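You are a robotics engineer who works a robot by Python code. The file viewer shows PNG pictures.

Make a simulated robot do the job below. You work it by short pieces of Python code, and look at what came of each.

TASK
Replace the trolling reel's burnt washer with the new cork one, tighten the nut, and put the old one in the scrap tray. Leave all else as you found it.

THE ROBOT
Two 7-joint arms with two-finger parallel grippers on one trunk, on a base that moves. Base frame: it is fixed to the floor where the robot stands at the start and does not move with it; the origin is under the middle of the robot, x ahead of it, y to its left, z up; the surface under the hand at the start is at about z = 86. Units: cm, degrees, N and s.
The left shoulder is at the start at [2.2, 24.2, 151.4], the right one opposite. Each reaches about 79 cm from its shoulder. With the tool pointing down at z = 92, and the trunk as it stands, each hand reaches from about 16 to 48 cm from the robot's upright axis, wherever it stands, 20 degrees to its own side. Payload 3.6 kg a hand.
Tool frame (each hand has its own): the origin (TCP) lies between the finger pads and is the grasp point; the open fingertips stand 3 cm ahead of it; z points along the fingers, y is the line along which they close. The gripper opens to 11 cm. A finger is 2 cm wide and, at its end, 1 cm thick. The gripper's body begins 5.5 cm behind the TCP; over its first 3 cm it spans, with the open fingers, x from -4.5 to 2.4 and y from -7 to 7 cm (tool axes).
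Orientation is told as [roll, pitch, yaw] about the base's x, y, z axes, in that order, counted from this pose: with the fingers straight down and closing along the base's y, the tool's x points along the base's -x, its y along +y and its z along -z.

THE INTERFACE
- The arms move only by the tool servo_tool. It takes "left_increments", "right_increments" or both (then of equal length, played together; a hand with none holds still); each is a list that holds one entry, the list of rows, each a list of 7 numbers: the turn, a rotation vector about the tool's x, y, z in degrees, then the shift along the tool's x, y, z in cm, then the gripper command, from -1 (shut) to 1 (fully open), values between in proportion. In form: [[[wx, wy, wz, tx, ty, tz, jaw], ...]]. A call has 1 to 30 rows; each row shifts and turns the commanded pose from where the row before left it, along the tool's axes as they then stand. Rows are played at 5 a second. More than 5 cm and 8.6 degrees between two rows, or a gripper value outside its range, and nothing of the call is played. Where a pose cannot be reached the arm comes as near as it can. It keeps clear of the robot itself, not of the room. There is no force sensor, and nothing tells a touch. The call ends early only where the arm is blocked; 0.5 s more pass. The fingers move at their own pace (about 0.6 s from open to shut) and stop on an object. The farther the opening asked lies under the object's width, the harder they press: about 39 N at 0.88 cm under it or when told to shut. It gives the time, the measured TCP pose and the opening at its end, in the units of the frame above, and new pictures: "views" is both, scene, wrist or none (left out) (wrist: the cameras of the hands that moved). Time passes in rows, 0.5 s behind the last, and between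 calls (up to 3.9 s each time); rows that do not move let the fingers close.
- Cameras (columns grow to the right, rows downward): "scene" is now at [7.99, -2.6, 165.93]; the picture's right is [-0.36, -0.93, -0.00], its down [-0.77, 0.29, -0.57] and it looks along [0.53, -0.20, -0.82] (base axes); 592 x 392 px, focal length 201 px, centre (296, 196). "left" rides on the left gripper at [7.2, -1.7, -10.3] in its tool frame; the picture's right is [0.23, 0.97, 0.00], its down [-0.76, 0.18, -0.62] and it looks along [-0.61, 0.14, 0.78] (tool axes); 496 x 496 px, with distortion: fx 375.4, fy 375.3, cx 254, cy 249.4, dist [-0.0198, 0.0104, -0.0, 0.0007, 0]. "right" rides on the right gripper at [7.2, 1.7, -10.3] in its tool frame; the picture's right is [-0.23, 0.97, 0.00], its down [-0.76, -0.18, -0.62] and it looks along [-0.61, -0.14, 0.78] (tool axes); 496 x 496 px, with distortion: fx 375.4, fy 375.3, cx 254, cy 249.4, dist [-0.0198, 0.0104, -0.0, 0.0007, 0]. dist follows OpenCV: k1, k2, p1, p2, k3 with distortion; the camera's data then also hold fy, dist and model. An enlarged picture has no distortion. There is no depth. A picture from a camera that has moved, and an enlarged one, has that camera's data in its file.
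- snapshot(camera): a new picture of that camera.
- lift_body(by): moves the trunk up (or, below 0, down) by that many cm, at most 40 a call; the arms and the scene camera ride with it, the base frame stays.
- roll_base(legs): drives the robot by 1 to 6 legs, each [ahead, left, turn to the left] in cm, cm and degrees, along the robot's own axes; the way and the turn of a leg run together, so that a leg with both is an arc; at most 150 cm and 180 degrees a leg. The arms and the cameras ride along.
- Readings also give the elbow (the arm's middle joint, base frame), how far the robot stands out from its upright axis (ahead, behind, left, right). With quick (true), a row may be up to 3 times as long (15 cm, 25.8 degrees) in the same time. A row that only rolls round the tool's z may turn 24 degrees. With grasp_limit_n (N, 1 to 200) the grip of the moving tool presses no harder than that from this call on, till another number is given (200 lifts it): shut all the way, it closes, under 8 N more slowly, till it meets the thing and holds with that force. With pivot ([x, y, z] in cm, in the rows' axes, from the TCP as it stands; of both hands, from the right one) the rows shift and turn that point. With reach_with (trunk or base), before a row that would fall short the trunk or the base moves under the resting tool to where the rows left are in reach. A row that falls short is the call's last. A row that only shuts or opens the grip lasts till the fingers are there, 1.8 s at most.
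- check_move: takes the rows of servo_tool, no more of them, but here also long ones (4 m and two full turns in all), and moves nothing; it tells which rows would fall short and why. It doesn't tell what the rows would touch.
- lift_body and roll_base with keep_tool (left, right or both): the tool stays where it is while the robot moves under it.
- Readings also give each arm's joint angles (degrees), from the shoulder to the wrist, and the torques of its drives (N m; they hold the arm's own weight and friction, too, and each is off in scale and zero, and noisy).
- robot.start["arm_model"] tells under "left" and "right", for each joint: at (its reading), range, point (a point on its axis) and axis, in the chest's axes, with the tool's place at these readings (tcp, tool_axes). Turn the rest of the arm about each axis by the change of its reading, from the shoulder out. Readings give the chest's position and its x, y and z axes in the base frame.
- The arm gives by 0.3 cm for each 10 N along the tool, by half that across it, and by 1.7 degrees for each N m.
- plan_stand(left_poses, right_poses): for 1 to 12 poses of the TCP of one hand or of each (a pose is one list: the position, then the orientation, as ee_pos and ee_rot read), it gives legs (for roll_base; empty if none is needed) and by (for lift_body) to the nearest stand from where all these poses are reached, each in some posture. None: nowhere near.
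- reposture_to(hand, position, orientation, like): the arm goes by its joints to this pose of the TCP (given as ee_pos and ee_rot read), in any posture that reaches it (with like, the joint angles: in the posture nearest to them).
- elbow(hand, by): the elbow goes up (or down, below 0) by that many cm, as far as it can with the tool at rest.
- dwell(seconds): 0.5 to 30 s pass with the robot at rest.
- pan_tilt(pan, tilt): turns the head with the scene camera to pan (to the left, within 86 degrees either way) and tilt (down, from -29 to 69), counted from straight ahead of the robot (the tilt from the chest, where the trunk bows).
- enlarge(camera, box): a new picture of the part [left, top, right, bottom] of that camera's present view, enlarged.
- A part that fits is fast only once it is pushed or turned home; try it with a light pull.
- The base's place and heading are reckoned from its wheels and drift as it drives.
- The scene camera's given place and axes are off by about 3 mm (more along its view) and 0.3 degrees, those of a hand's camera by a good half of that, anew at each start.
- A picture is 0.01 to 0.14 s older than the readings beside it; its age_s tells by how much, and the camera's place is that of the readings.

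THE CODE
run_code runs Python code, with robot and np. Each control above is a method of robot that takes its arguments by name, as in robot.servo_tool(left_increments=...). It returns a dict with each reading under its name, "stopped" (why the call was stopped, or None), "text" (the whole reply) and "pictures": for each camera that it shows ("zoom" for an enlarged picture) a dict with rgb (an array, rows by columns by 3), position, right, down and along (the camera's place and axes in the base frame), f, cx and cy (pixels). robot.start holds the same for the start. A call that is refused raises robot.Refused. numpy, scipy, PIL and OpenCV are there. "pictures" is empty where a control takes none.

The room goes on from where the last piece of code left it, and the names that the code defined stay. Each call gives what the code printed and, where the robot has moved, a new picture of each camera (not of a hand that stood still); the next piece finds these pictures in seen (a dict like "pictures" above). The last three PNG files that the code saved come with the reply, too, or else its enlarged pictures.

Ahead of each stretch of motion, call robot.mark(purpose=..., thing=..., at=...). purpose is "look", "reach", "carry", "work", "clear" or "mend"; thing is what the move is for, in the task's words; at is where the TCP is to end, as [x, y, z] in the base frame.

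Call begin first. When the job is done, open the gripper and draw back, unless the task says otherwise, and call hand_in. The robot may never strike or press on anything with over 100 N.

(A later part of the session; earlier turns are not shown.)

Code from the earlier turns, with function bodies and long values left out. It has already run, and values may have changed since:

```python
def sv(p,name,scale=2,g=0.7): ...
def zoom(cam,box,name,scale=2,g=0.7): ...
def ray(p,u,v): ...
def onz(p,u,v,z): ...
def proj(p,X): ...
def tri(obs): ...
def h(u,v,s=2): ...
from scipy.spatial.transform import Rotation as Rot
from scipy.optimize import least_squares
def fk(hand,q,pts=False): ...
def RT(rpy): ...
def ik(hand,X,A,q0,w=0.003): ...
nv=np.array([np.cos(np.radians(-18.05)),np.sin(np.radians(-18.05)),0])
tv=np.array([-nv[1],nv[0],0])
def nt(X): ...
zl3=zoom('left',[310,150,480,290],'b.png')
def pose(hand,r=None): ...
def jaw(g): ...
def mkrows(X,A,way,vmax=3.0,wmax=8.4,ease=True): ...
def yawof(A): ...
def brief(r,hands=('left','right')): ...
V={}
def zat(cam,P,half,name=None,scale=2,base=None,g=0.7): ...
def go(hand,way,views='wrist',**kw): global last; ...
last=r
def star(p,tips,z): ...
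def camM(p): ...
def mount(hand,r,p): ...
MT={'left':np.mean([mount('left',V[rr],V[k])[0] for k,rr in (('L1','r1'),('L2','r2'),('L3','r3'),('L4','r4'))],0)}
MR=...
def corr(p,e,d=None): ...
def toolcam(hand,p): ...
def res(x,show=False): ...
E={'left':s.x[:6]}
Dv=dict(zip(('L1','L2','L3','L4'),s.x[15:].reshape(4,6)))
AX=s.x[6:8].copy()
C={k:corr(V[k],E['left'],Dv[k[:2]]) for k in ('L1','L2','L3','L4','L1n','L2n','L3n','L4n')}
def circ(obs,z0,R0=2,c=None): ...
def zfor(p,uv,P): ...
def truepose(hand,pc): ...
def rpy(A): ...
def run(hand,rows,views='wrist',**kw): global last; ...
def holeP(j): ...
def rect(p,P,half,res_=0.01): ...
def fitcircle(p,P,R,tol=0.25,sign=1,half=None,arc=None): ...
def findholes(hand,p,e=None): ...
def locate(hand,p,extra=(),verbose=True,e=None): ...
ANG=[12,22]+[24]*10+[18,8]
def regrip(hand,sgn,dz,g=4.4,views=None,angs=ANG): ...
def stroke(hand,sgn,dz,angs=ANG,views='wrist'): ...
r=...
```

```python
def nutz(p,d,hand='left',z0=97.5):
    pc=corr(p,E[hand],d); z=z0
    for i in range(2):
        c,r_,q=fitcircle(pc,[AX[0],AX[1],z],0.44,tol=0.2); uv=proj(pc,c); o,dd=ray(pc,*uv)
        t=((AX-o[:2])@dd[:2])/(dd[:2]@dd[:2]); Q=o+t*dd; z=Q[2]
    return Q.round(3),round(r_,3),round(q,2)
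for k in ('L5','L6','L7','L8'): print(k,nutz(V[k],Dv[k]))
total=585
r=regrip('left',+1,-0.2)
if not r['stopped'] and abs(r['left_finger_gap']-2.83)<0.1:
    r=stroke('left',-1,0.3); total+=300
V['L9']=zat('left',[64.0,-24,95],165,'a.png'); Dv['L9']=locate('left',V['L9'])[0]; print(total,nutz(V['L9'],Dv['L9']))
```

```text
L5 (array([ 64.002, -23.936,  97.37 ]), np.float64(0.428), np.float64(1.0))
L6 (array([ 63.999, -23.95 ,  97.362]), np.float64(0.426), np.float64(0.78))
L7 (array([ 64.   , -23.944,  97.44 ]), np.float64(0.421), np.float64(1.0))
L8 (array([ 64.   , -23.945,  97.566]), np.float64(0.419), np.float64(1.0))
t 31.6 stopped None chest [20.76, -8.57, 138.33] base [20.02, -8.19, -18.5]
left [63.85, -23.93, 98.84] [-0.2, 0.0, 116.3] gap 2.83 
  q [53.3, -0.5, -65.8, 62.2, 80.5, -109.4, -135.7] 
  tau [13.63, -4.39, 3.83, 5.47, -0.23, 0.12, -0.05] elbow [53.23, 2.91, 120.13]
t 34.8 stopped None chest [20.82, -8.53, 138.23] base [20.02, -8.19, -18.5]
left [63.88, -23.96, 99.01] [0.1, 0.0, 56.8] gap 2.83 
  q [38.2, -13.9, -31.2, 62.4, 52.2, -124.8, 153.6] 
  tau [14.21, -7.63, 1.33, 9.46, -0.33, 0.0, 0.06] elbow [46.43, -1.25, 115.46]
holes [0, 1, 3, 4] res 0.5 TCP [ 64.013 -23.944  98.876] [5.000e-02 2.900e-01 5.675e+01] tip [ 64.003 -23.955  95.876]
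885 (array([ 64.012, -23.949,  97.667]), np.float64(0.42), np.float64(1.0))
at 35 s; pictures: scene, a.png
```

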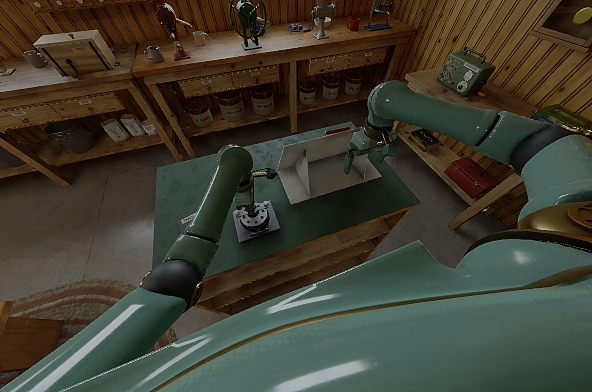

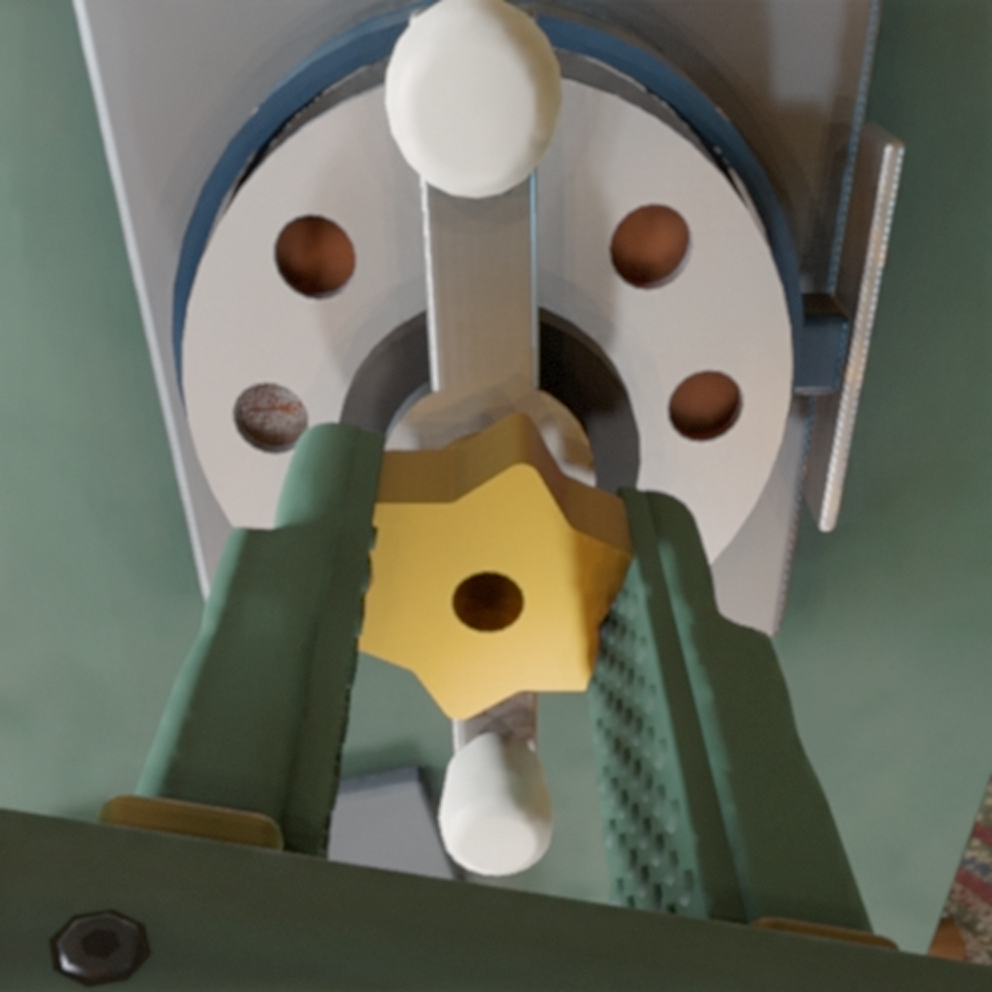

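```python
zn=97.667; cmdz=99.1
for i in range(2):
    r=regrip('left',+1,-0.2)
    if r['stopped'] or abs(r['left_finger_gap']-2.83)>0.1: break
    r=stroke('left',-1,0.3); total+=300; cmdz+=0.1
    p=zat('left',[64.0,-24,95],165,'a.png'); d,X,A=locate('left',p); Q,_,q=nutz(p,d,z0=zn+0.15); print(total,Q,q,'cmd-actual',round(cmdz-X[2],2))
    rise=Q[2]-zn; zn=Q[2]
    if r['stopped'] or rise>0.16 or cmdz-X[2]<0.12 or q<0.6: print('free?'); break
```

```text
t 39.3 stopped None chest [20.77, -8.66, 138.36] base [20.02, -8.19, -18.5]
left [63.88, -24.01, 98.96] [-0.1, -0.1, 116.5] gap 2.83 
  q [53.6, -0.4, -66.5, 62.0, 80.9, -108.8, -135.7] 
  tau [12.64, -3.63, 3.16, 4.99, -0.05, -0.21, -0.06] elbow [53.54, 2.97, 120.1]
t 42.5 stopped None chest [20.84, -8.57, 138.43] base [20.02, -8.19, -18.5]
left [63.85, -24.0, 99.06] [0.0, 0.1, 56.3] gap 2.83 
  q [38.5, -13.5, -32.3, 62.2, 53.1, -124.4, 153.6] 
  tau [13.75, -6.95, 1.23, 9.58, -0.2, 0.0, 0.02] elbow [46.13, -0.96, 116.0]
holes [0, 1, 3, 4] res 0.6 TCP [ 63.968 -24.     98.936] [1.000e-02 1.100e-01 5.624e+01] tip [ 63.965 -24.004  95.936]
1185 [ 64.003 -23.945  97.752] 1.0 cmd-actual 0.26
t 46.8 stopped None chest [20.83, -8.57, 138.48] base [20.02, -8.19, -18.5]
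left [63.77, -24.06, 98.66] [-0.2, -0.3, 116.5] gap 2.83 
  q [53.6, -0.7, -66.2, 61.7, 80.8, -109.4, -135.6] 
  tau [14.07, -4.8, 3.54, 4.9, -0.13, -0.09, 0.06] elbow [53.4, 2.58, 119.91]
t 50.3 stopped None chest [20.84, -8.6, 138.47] base [20.02, -8.19, -18.5]
left [63.9, -23.96, 99.05] [-0.1, -0.1, 56.6] gap 2.83 
  q [39.0, -12.6, -33.8, 62.5, 54.7, -124.5, 155.0] 
  tau [11.71, -6.08, 0.97, 7.06, -0.1, -0.2, 0.07] elbow [46.71, -0.63, 115.94]
holes [0, 1, 3, 4] res 0.3 TCP [ 64.024 -23.977  99.079] [-4.000e-02 -1.000e-02  5.663e+01] tip [ 64.027 -23.978  96.079]
1485 [ 64.041 -23.959  98.046] 1.0 cmd-actual 0.22
free?
at 50 s; pictures: scene, a.png
```

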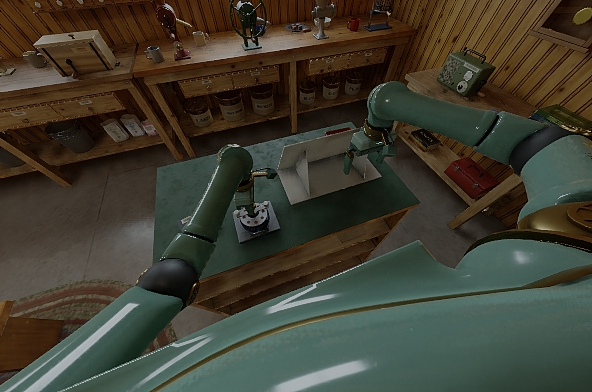

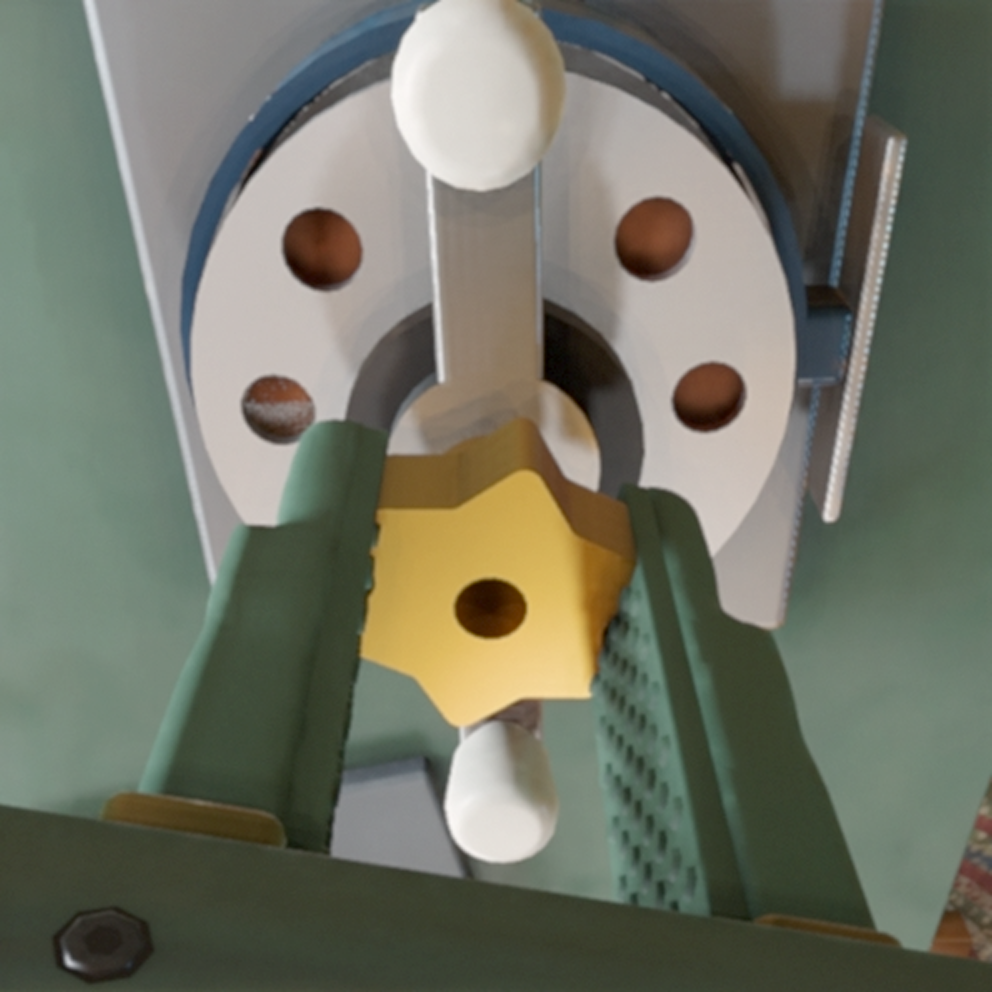

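```python
V['Lfree']=p; Dv['Lfree']=d; Xfree,Afree=X,A
nb=np.array([nv,tv,[0,0,1]])
def W(n,t,z): return n*nv+t*tv+np.array([0,0,z])
robot.mark(purpose="carry",thing="the reel's nut (set aside)",at=list(W(60.5,13,90).round(1)))
z0=last['left_ee_pos'][2]
r=run('left',[[0,0,0,0,0,-0.3,-1]]*2,views=None)
if r['left_ee_pos'][2]-z0>0.4:
    r=run('left',[[0,0,0,0,0,-1.0,-1]]*3)
V['L10']=zat('left',[64.0,-24,97],165,'a.png'); Dv['L10']=locate('left',V['L10'])[0]
V['L10n']=zat('left',[64.0,-23.94,95.5],60,'b.png')
V['S10']=zat('scene',[64,-24,96],25,'c.png')
```

```text
t 51.0 stopped None chest [20.82, -8.57, 138.47] base [20.02, -8.19, -18.5]
left [63.75, -23.93, 99.68] [-0.1, -0.1, 56.6] gap 2.83 
  q [38.9, -12.9, -33.2, 63.5, 55.2, -126.2, 155.7] 
  tau [11.73, -6.55, 0.72, 6.8, -0.05, -0.1, 0.07] elbow [46.49, -0.77, 115.87]
t 52.1 stopped None chest [20.84, -8.58, 138.44] base [20.02, -8.19, -18.5]
left [63.99, -24.0, 102.66] [-0.1, -0.1, 56.6] gap 2.83 
  q [39.3, -14.2, -30.6, 67.6, 59.2, -135.6, 160.9] 
  tau [12.2, -6.89, 0.61, 6.58, -0.01, -0.06, -0.05] elbow [46.46, -1.38, 116.32]
holes [0, 1, 3, 4, 7] res 0.7 TCP [ 64.011 -23.997 102.668] [-0.08 -0.06 56.55] tip [ 64.016 -23.997  99.668]
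at 52 s; pictures: scene, left, a.png, b.png, c.png
```

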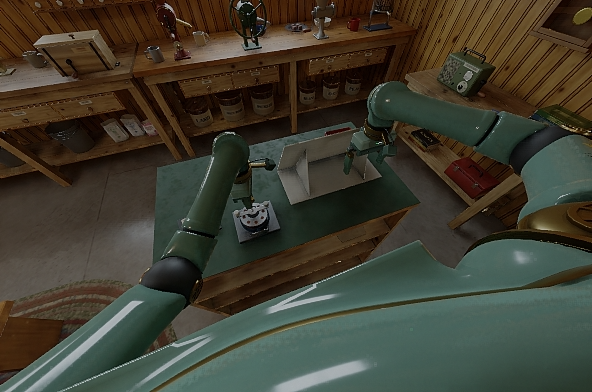

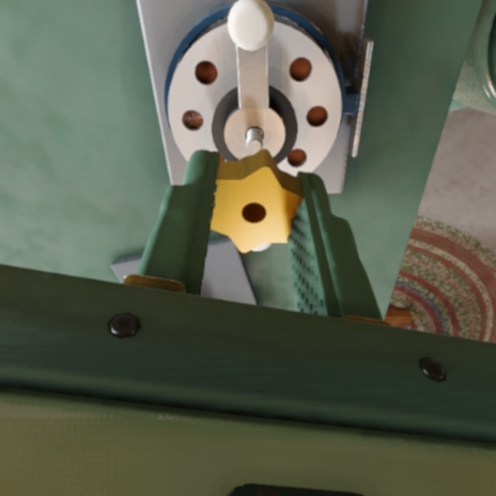

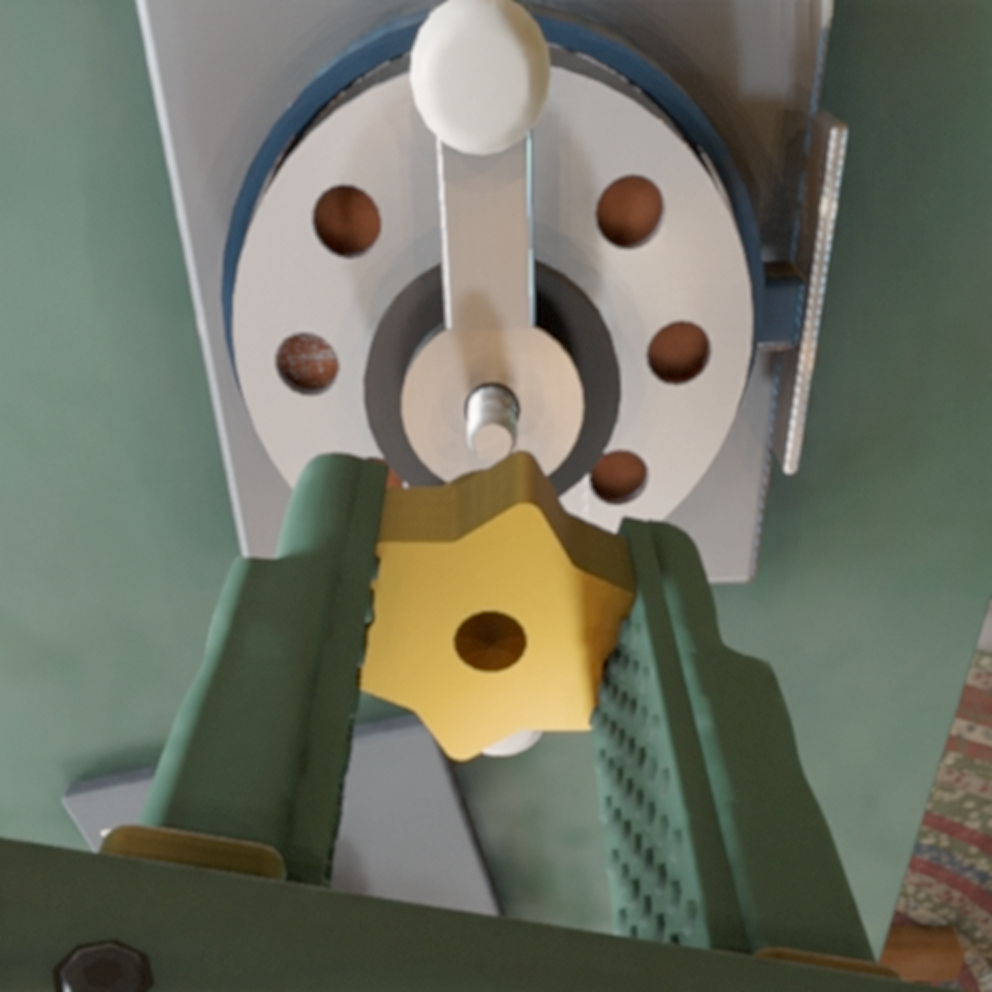

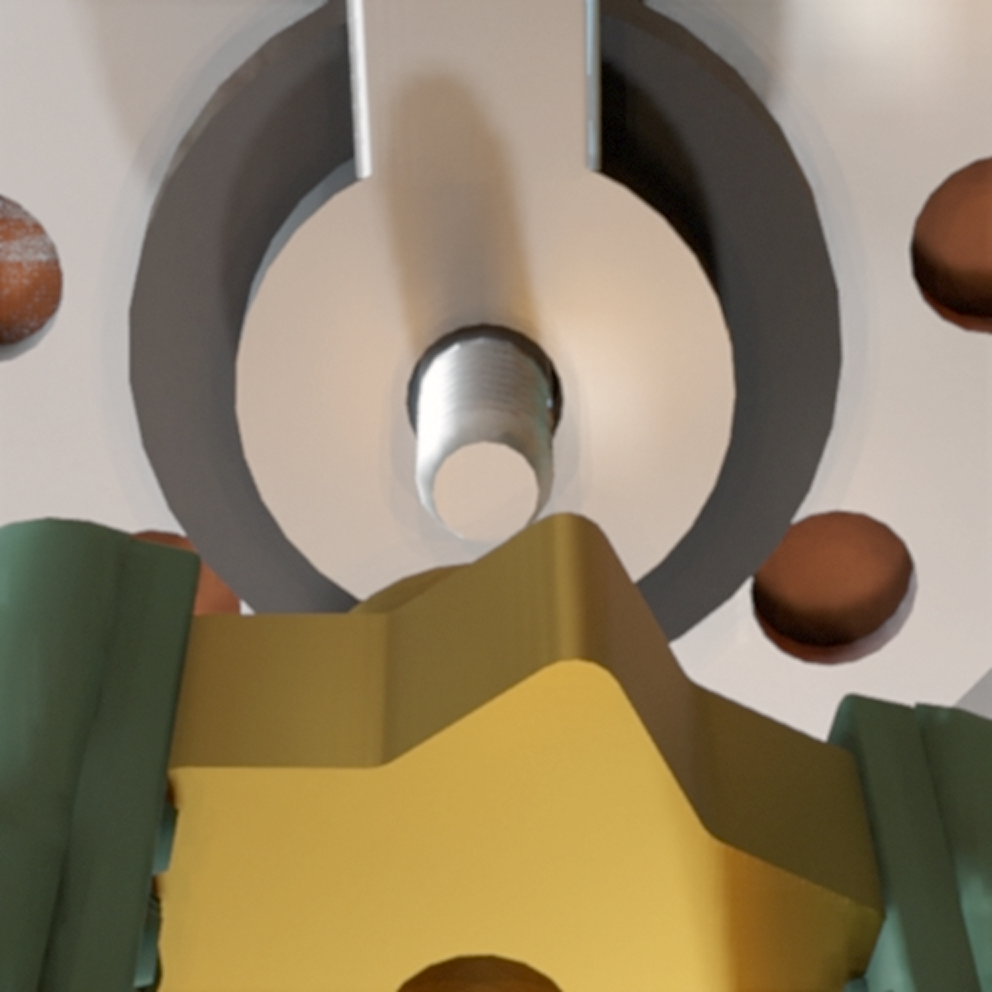

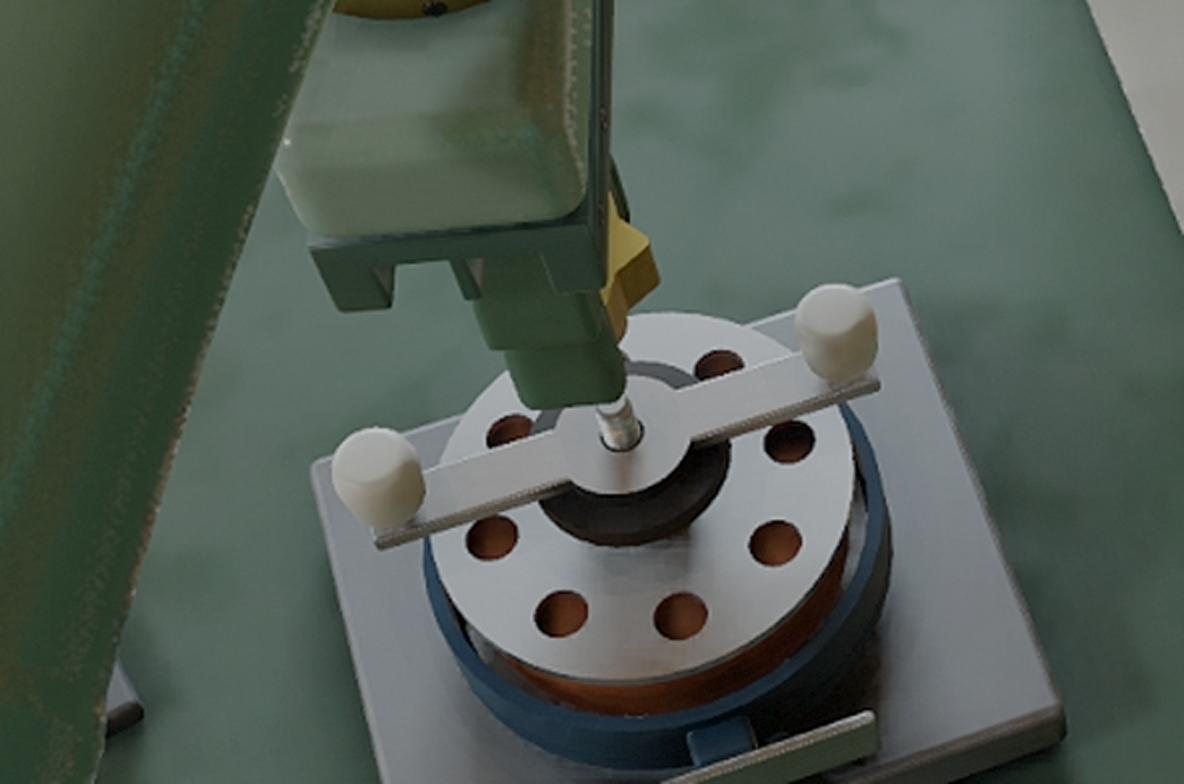

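```python
for k in ('L1','L2','L3','L4','L5','L6','L7','L8','L9','L10'): C[k]=corr(V[k],E['left'],Dv[k])
C['L10n']=corr(V['L10n'],E['left'],Dv['L10'])
print('spindle tip',zfor(C['L10n'],(486,492),AX),'hub centre',zfor(C['L10n'],(486,400),AX))
print(fitcircle(C['L10n'],[AX[0],AX[1],94.55],1.47,sign=0,arc=range(-20,50,5))[0:2])
print('plate BL top',tri([(C['L1'],*h(741,851)),(C['L5'],*h(909,500))]),tri([(C['L1'],*h(92,724)),(C['L2'],*h(681,719))]))
print('plate FL top',tri([(C['L1'],*h(920,279)),(C['L10'],*h(752,581))]))
Pfl=tri([(C['L1'],*h(920,279)),(C['L10'],*h(752,581))])[0]
print('plate FL bottom',zfor(C['L1'],(910,254),Pfl))
F1=corr(V['L1full'],E['left'],Dv['L1']); F2=corr(V['L2full'],E['left'],Dv['L2'])
print('easel foot FL',tri([(F1,60.5,109),(C['L2'],*h(449,905))]))
print('bench edge L10',[nt(onz(C['L10'],*h(*uv),86)) for uv in [(990,603),(875,960)]],'L2',[nt(onz(F2,*uv,86)) for uv in [(59,40),(71,260)]])
print('bench edge L5',[nt(onz(C['L5'],*h(*uv),86)) for uv in [(990,695),(335,828)]])
cz=corr(zl3,E['left'],Dv['L1'])
for z in (86.5,87,87.5): print('cork plate',z,[nt(onz(cz,*h(*uv),z)) for uv in [(162,198),(896,210),(79,716)]])
print(nt(np.r_[AX,0]))
```

```text
spindle tip [ 63.99 -23.94  95.91] hub centre [ 63.99 -23.94  94.56]
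(array([ 63.97097045, -23.93251266,  94.55      ]), np.float64(1.5217328048335717))
plate BL top (array([ 64.51, -23.73, 101.16]), array([4.55, 4.55])) (array([ 67.81, -32.99,  87.57]), array([0., 0.]))
plate FL top (array([ 60.3 , -14.89,  87.75]), array([0.03, 0.03]))
plate FL bottom [ 60.27 -14.83  86.06]
easel foot FL (array([ 61.82, -38.91,  85.76]), array([0.08, 0.08]))
bench edge L10 [array([54.9,  6.5, 86. ]), array([55.4, 21.3, 86. ])] L2 [array([54.7, -3.6, 86. ]), array([ 54. , -24.5,  86. ])]
bench edge L5 [array([ 54.4, -12.1,  86. ]), array([54.9,  5.7, 86. ])]
cork plate 86.5 [array([70.6,  9.7, 86.5]), array([68. , 22.4, 86.5]), array([82.2, 12.2, 86.5])]
cork plate 87 [array([70.4,  9.5, 87. ]), array([67.8, 22.1, 87. ]), array([81.8, 12. , 87. ])]
cork plate 87.5 [array([70.2,  9.3, 87.5]), array([67.6, 21.7, 87.5]), array([81.4, 11.7, 87.5])]
[68.3 -2.9  0. ]
at 52 s; pictures: none, as the robot has not moved
```

```python
NUT=W(61.5,12.5,89.78)
r=go('left',[(W(65,5.5,102.2),0,-1,3.0),(W(62,11.7,96.5),0,-1,3.0),(W(61.5,12.5,91.5),0,-1,2.5),(W(61.5,12.5,90.3),0,-1,1.2),(NUT,0,-1,0.3)])
V['r11']=r
V['L11']=zat('left',NUT-[0,0,2],120,'a.png')
V['S11']=zat('scene',NUT-[0,0,2],25,'c.png')
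```

```text
t 55.1 stopped None chest [20.83, -8.57, 138.43] base [20.02, -8.19, -18.5]
left [62.3, -7.15, 89.87] [-0.1, -0.1, 56.6] gap 2.83 
  q [17.4, 8.2, -28.6, 85.1, 53.6, -116.9, 141.8] 
  tau [8.38, -2.36, 1.29, 7.19, -0.12, -0.14, 0.09] elbow [41.64, 13.29, 109.28]
at 55 s; pictures: scene, left, a.png, c.png
```

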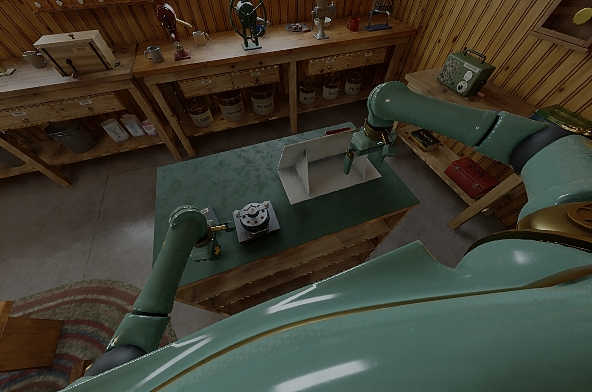

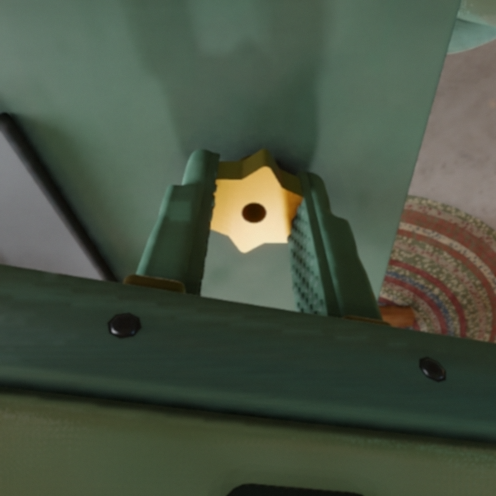

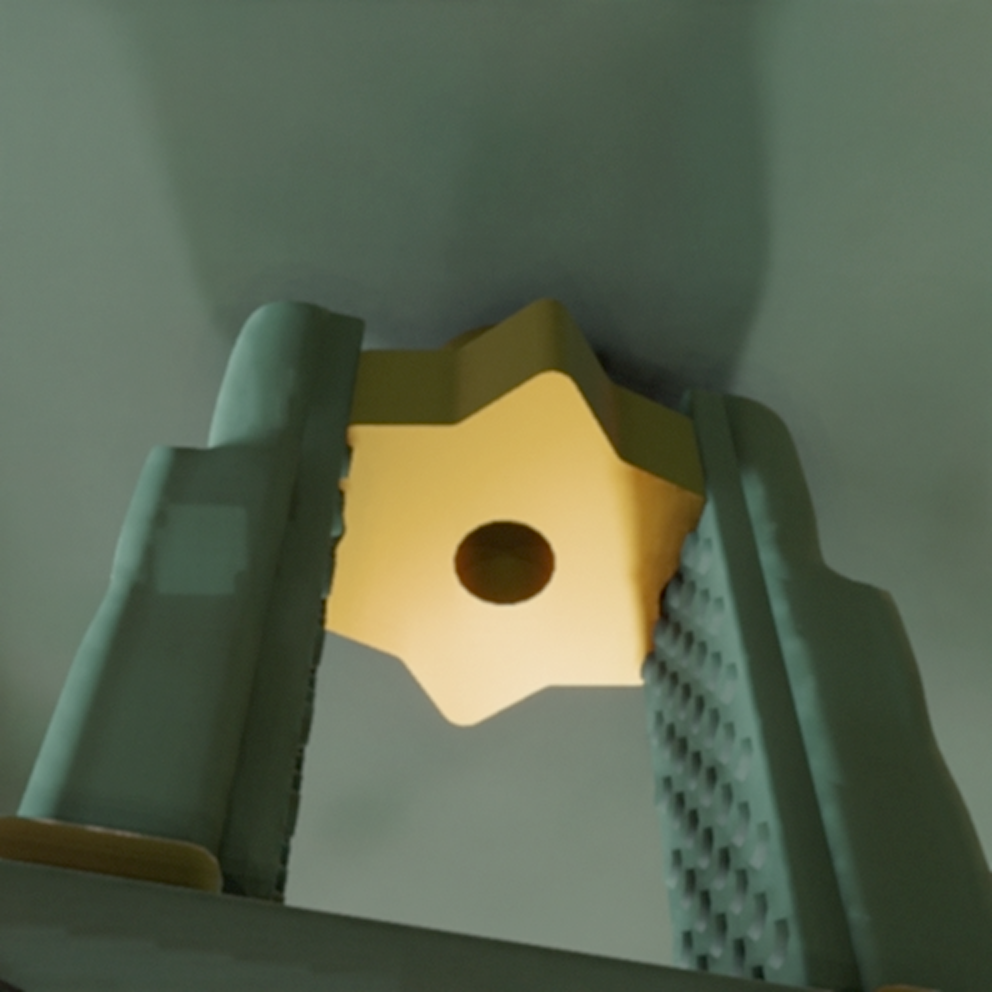

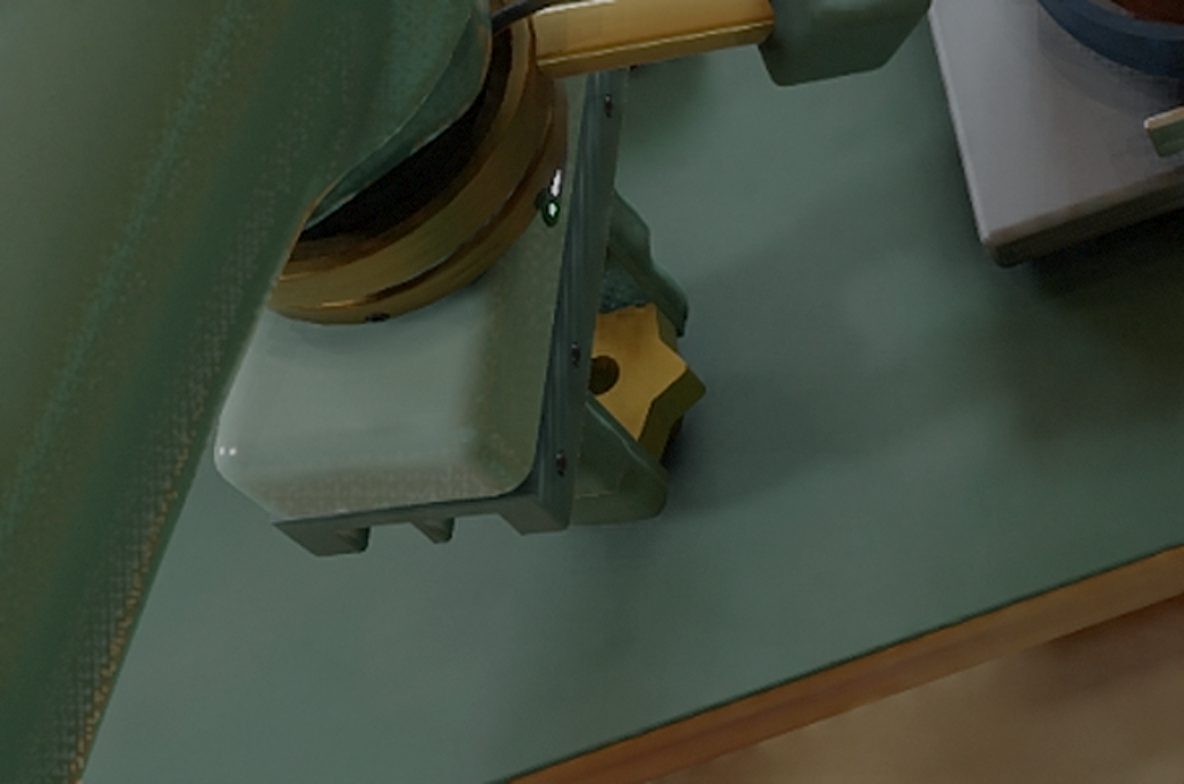

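```python
V['R1full']=robot.snapshot(camera='right')['pictures']['right']; V['rR1']=last
V['R1a']=zat('right',pose('right')[0]+pose('right')[1]@[0,5.5,2.5],60); V['R1b']=zat('right',pose('right')[0]+pose('right')[1]@[0,-5.5,2.5],60)
robot.mark(purpose="clear",thing="the reel's nut",at=list(W(63,17,103).round(1)))
r=run('left',[[0,0,0,0,0,0.1,-1],[0,0,0,0,0,0,-1],[0,0,0,0,0,0,jaw(5.2)],[0,0,0,0,0,-1.5,jaw(5.2)],[0,0,0,0,0,-2.5,jaw(5.2)]])
V['r12']=r; V['L12']=zat('left',NUT-[0,0,2],90,'a.png')
def both(wl,wr,views='wrist',**kw):
    global last
    a,_,_=mkrows(*pose('left'),wl); b,_,_=mkrows(*pose('right'),wr)
    n=max(len(a),len(b)); a+=[[0]*6+[a[-1][6]]]*(n-len(a)); b+=[[0]*6+[b[-1][6]]]*(n-len(b))
    last=robot.servo_tool(left_increments=[a],right_increments=[b],views=views,**kw); brief(last); return last
bar=np.array([np.cos(np.radians(71.6)),np.sin(np.radians(71.6)),0])
G=np.r_[AX,0]+3.0*bar
wl=[(W(63,17,103),-75,jaw(6))]
wr=[(W(62,-20,107),45,jaw(3.2),4),(G+[0,0,101],45.3,jaw(3.2),3.5)]
print(robot.check_move(left_increments=[mkrows(*pose('left'),wl)[0]])['text'],robot.check_move(right_increments=[mkrows(*pose('right'),wr)[0]])['text'])
robot.mark(purpose="reach",thing="the reel's handle",at=list((G+[0,0,97.1]).round(1)))
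r=both(wl,wr); V['r13']=r
V['R2']=zat('right',np.r_[AX,94],165,'b.png'); V['R2full']=r['pictures']['right']; V['L13full']=r['pictures']['left']
```

```text
t 56.9 stopped None chest [20.84, -8.56, 138.48] base [20.02, -8.19, -18.5]
left [62.43, -7.12, 93.74] [-0.1, -0.1, 56.6] gap 5.22 
  q [17.4, 7.3, -26.0, 91.9, 59.7, -128.8, 148.1] 
  tau [9.3, -2.45, 1.24, 6.26, -0.02, -0.13, 0.01] elbow [41.81, 12.45, 109.27]
every row is in reach every row is in reach
t 60.5 stopped None chest [20.84, -8.55, 138.45] base [20.02, -8.19, -18.5]
left [65.05, -3.33, 102.91] [0.1, -0.1, -18.4] gap 5.95 
  q [30.9, 25.6, -36.6, 103.0, 94.4, -141.8, 96.9] 
  tau [9.76, 1.24, 3.1, 5.53, -0.06, -0.02, 0.06] elbow [49.21, 19.45, 114.28]
right [64.98, -20.94, 100.96] [-0.1, 0.2, 71.9] gap 3.22 
  q [58.1, -1.2, -70.6, 62.4, 86.5, -109.6, 2.5] 
  tau [15.19, -2.9, 3.74, 2.53, -0.07, 0.03, -0.03] elbow [40.98, -37.47, 121.97]
at 60 s; pictures: scene, right, left, a.png, b.png
```

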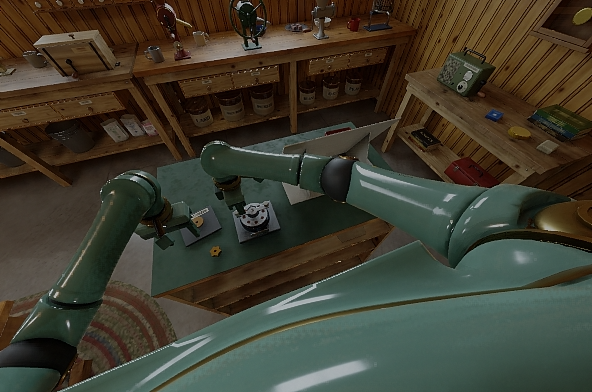

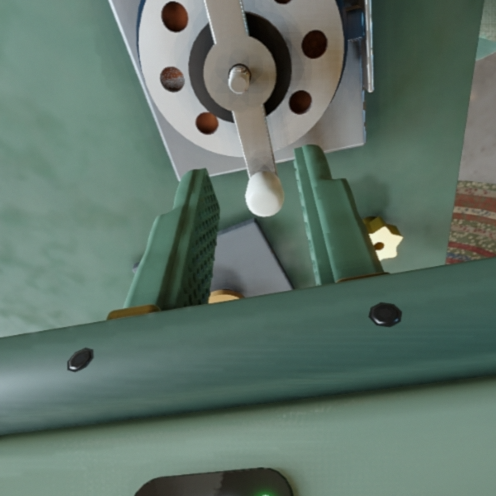

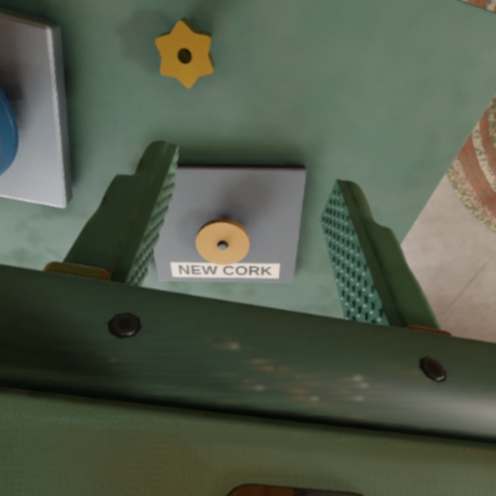

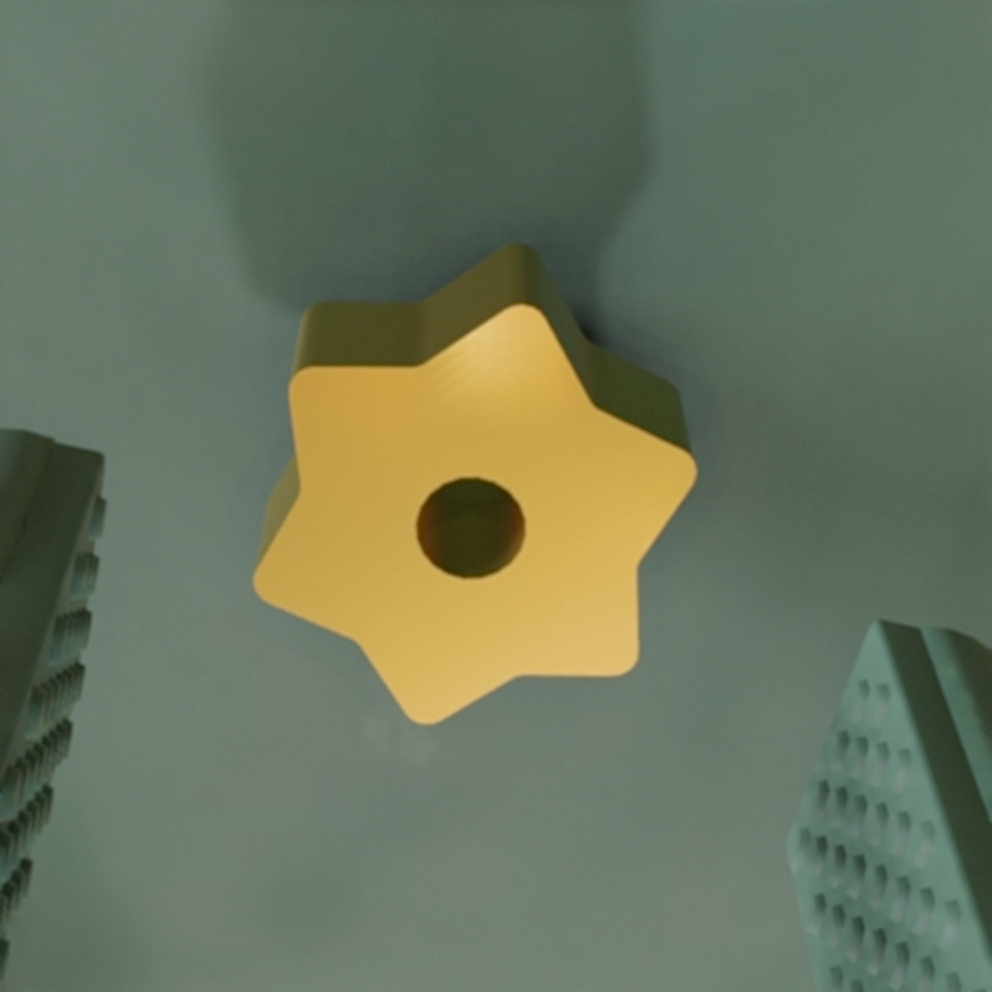

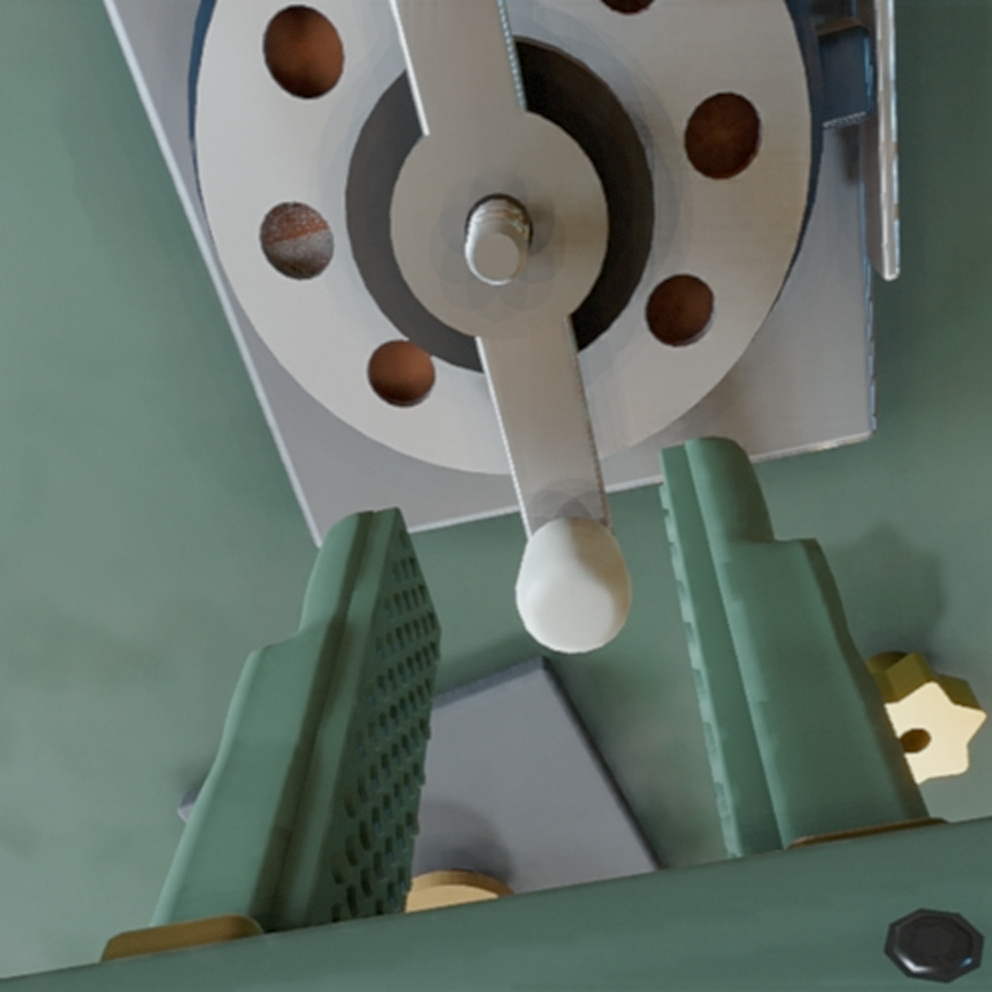

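```python
a=np.hstack([V['R1a']['rgb'],V['R1b']['rgb']]); sv({'rgb':a},'a.png',1.5)
Xr,Ar=pose('right')
V['R2t']=zat('right',Xr+Ar@[0,0,3],85,'b.png')
V['L13']=zat('left',[74.5,-7,90],60,'c.png')
V['L13n']=zat('left',NUT-[0,0,1],50)
```

```text
at 60 s; pictures: a.png, b.png, c.png
```

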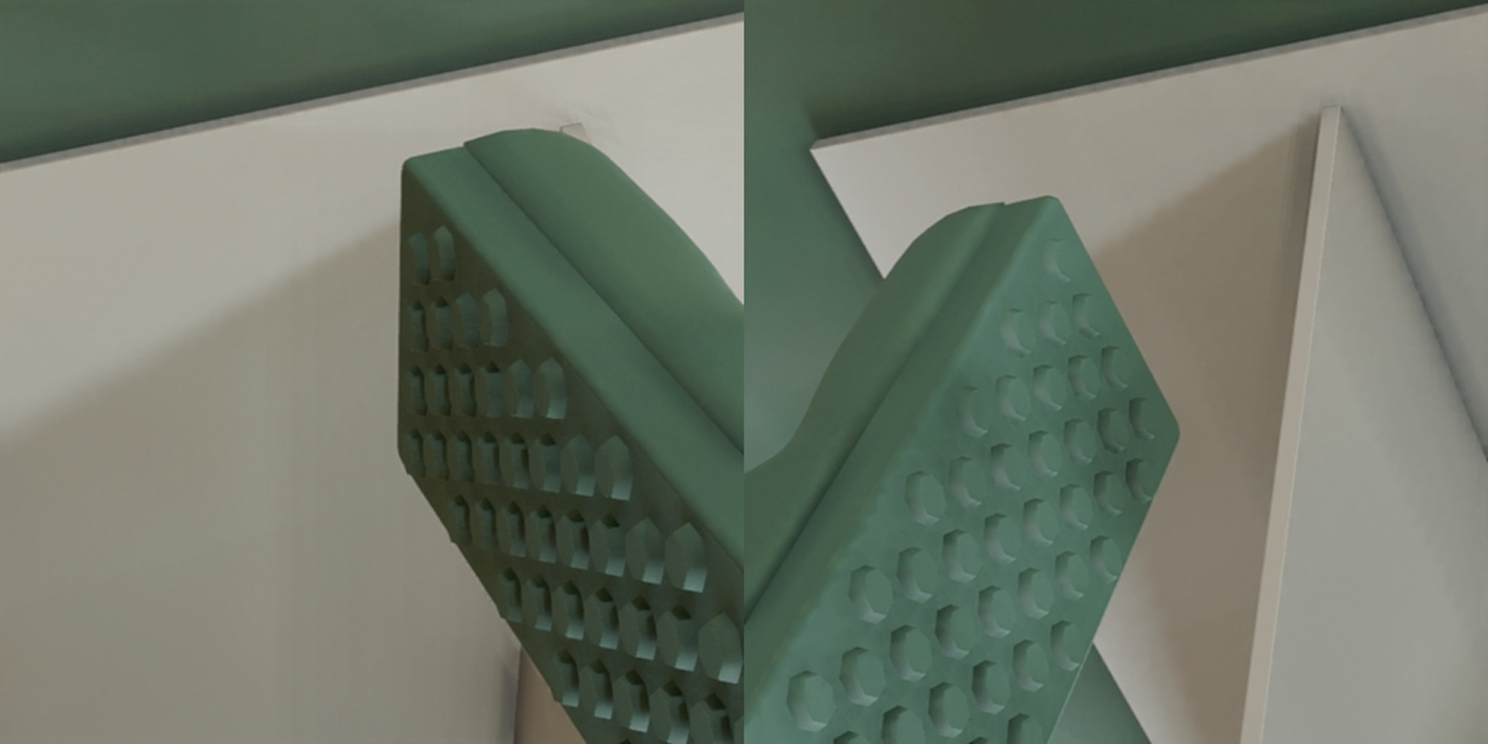

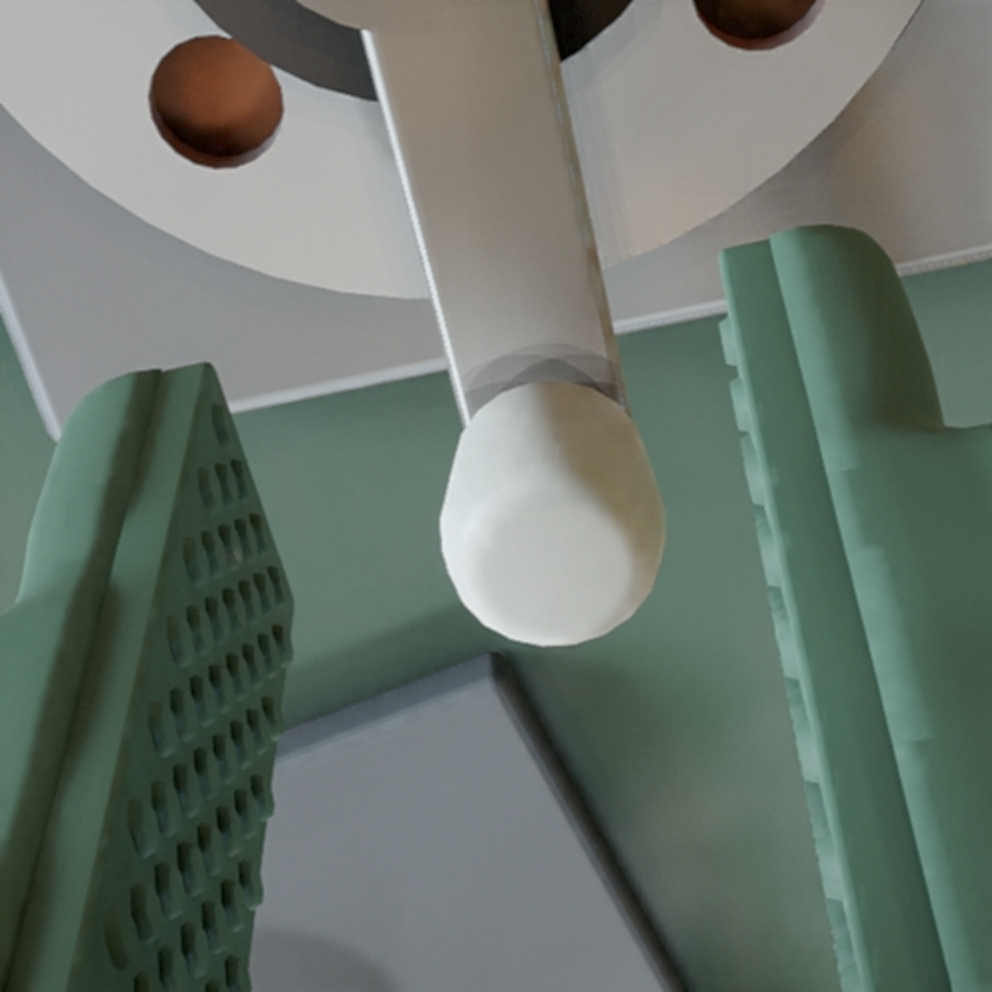

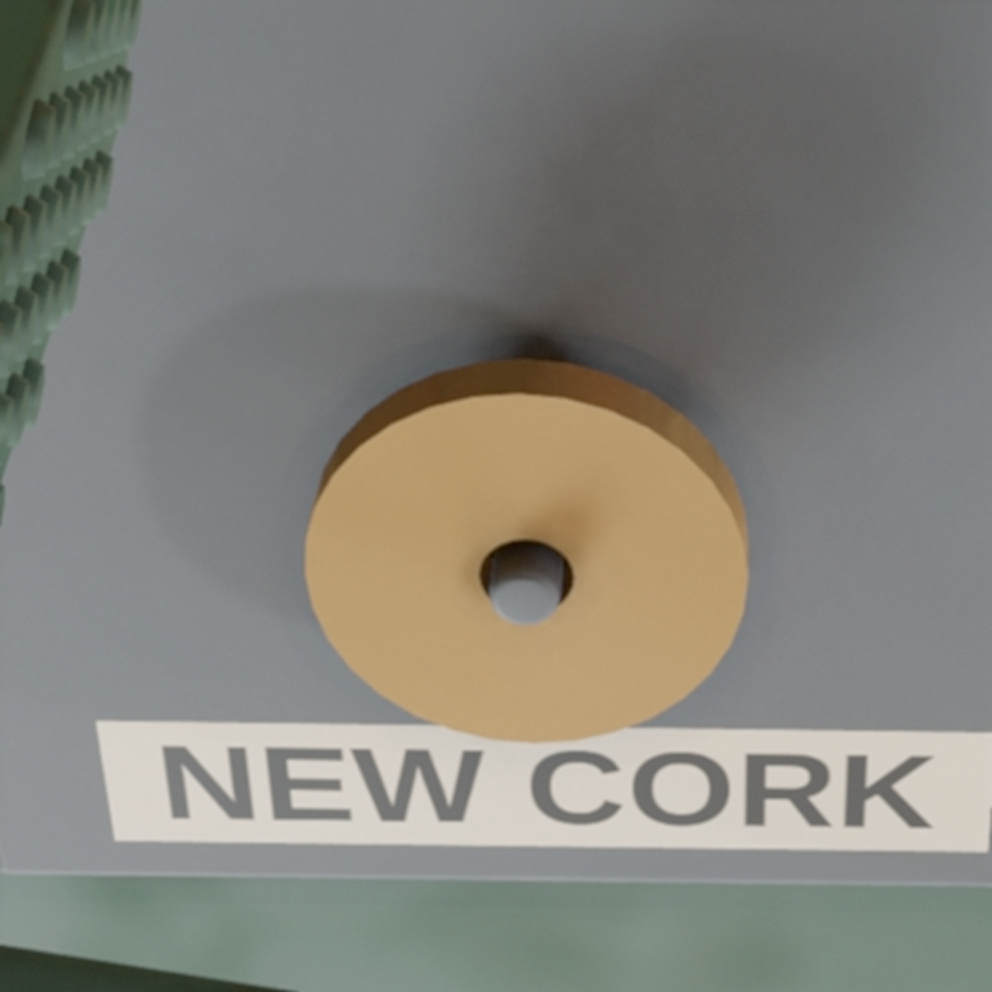

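```python
ms=[mount('right',robot.start,robot.start['pictures']['right']),mount('right',V['rR1'],V['R1full']),mount('right',V['r13'],V['R2full'])]
MT['right']=np.array([7.2,1.7,-10.3]); MR['right']=Rot.from_matrix([m[1] for m in ms]).mean().as_matrix(); print([m[0].round(2) for m in ms],MT['left'])
E['right']=np.zeros(6)
ob=findholes('right',V['R2']); print([(o[2],round(o[3],3)) for o in ob])
ob.append((np.r_[AX,95.91],np.array(h(496,258)),'tip',0,0))
fr=[('R1a',10.97,[(1,1,(403,160)),(-1,1,(398,455))],1.5),('R1b',10.97,[(1,-1,(1055-744,196)),(-1,-1,(1180-744,434))],1.5),('R2t',3.22,[(1,-1,(210,363)),(-1,-1,(294,604)),(1,1,(720,251))],2)]
def resR(x,show=False):
    e=x[:6]; d=x[6:12]; w,dd,zt=x[12:]; out=[]
    for o in ob: out+=list((proj(corr(V['R2'],e,d),o[0])-o[1])/0.5)
    for k,g,pts,sc in fr:
        p=corr(toolcam('right',V[k]),e)
        for sx,sy,uv in pts: out+=list((proj(p,[sx*w,sy*(g/2+dd),zt])-h(*uv,sc))/2)
    if show: print(np.round(out,1))
    return np.r_[out,e/.2,d/[.1,.1,.1,.1,.1,.1],(w-.975)/.03,(dd-.088)/.03,(zt-2.985)/.01]
q=least_squares(resR,np.r_[np.zeros(12),.975,.088,2.985]); resR(q.x,True); print(q.x.round(3))
E['right']=q.x[:6]; Dv['R2']=q.x[6:12]; C['R2']=corr(V['R2'],E['right'],Dv['R2']); C['R2t']=corr(V['R2t'],E['right'],Dv['R2'])
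X,A=truepose('right',C['R2']); print(X.round(3),rpy(A),(X+A[:,2]*3).round(3),'G',G)
pts=[onz(C['R2'],*h(*uv),94.55) for uv in [(391,0),(424,135),(476,338),(527,537),(503,0),(528,111),(572,316),(610,520)]]
print([np.round([(p-np.r_[AX,0])@bar,np.cross(bar,p-np.r_[AX,0])[2]],2) for p in pts])
print('knob',[np.round([(p-np.r_[AX,0])@bar,np.cross(bar,p-np.r_[AX,0])[2]],2) for p in [onz(C['R2t'],*h(553,565),96.47),onz(C['R2t'],*h(441,525),96.0),onz(C['R2t'],*h(665,520),96.0)]])
```

```text
[array([  7.24,   1.59, -10.21]), array([  7.13,   1.75, -10.47]), array([  7.48,   1.74, -10.42])] [  7.30230421  -1.68356592 -10.22917297]
[]
[-0.1  0.2 -0.2 -0.   0.3  0.1 -0.1 -0.1  0.4 -0.2 -0.1 -0.1 -0.4  0.1
  0.   0. ]
[-0.038  0.181  0.304 -0.07   0.023  0.028 -0.043  0.166  0.071 -0.05
 -0.01  -0.006  0.963  0.087  2.984]
[ 64.995 -21.054 101.138] [-0.14  0.11 71.91] [ 65.    -21.062  98.138] G [ 64.94342645 -21.09647087   0.        ]
[array([-2.91, -0.66]), array([-1.38, -0.69]), array([ 1.36, -0.7 ]), array([ 4.71, -0.72]), array([-2.6,  0.7]), array([-1.35,  0.73]), array([1.36, 0.75]), array([4.7 , 0.69])]
knob [array([ 5.13, -0.04]), array([ 4.84, -0.89]), array([5.2 , 0.87])]
at 60 s; pictures: none, as the robot has not moved
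```

```python
for j in range(8):
    c,r_,qq=fitcircle(C['R2'],holeP(j),0.58); print(j,(c-holeP(j)).round(2),round(r_,3),round(qq,2))
ob=findholes('right',V['R2'],E['right']+Dv['R2']); print([(o[2],round(o[3],3)) for o in ob])
ob.append((np.r_[AX,95.91],np.array(h(496,258)),'tip',0,0))
q=least_squares(resR,q.x); resR(q.x,True); print(q.x.round(3))
E['right']=q.x[:6]; Dv['R2']=q.x[6:12]; C['R2']=corr(V['R2'],E['right'],Dv['R2']); C['R2t']=corr(V['R2t'],E['right'],Dv['R2'])
X,A=truepose('right',C['R2']); print(X.round(3),rpy(A),(X+A[:,2]*3).round(3),'G',G)
pts=[onz(C['R2'],*h(*uv),94.55) for uv in [(391,0),(424,135),(476,338),(527,537),(503,0),(528,111),(572,316),(610,520)]]
print([np.round([(p-np.r_[AX,0])@bar,np.cross(bar,p-np.r_[AX,0])[2]],2) for p in pts])
```

```text
0 [-0.03  0.    0.  ] 0.588 0.96
1 [0.1 0.2 0. ] 0.335 0.62
2 [0. 0. 0.] 0.145 1.0
3 [ 0.01 -0.05  0.  ] 0.588 1.0
4 [ 0.03 -0.04  0.  ] 0.587 1.0
5 [ 0.04 -0.01  0.  ] 0.586 0.89
6 [-0.05  0.09  0.  ] 0.54 0.4
7 [-0.    0.02  0.  ] 0.587 0.88
[(0, np.float64(0.588)), (3, np.float64(0.588)), (4, np.float64(0.587)), (5, np.float64(0.586)), (7, np.float64(0.587))]
[-0.2 -0.2  0.1  0.4  0.4  0.2  0.3 -0.  -0.  -0.3 -0.4  0.1  0.   0.2
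  0.3  0.2 -0.4 -0.3  0.1 -0.2  0.2 -0.2 -0.1  0.1 -0.1  0.1]
[-0.068  0.163  0.34  -0.111  0.135  0.024 -0.049  0.104  0.188 -0.053
  0.034 -0.042  0.962  0.076  2.985]
[ 65.006 -21.032 101.008] [-0.13  0.11 71.97] [ 65.011 -21.039  98.008] G [ 64.94342645 -21.09647087   0.        ]
[array([-2.87, -0.65]), array([-1.36, -0.68]), array([ 1.35, -0.69]), array([ 4.67, -0.7 ]), array([-2.57,  0.7 ]), array([-1.33,  0.72]), array([1.35, 0.75]), array([4.67, 0.69])]
at 60 s; pictures: none, as the robot has not moved
```

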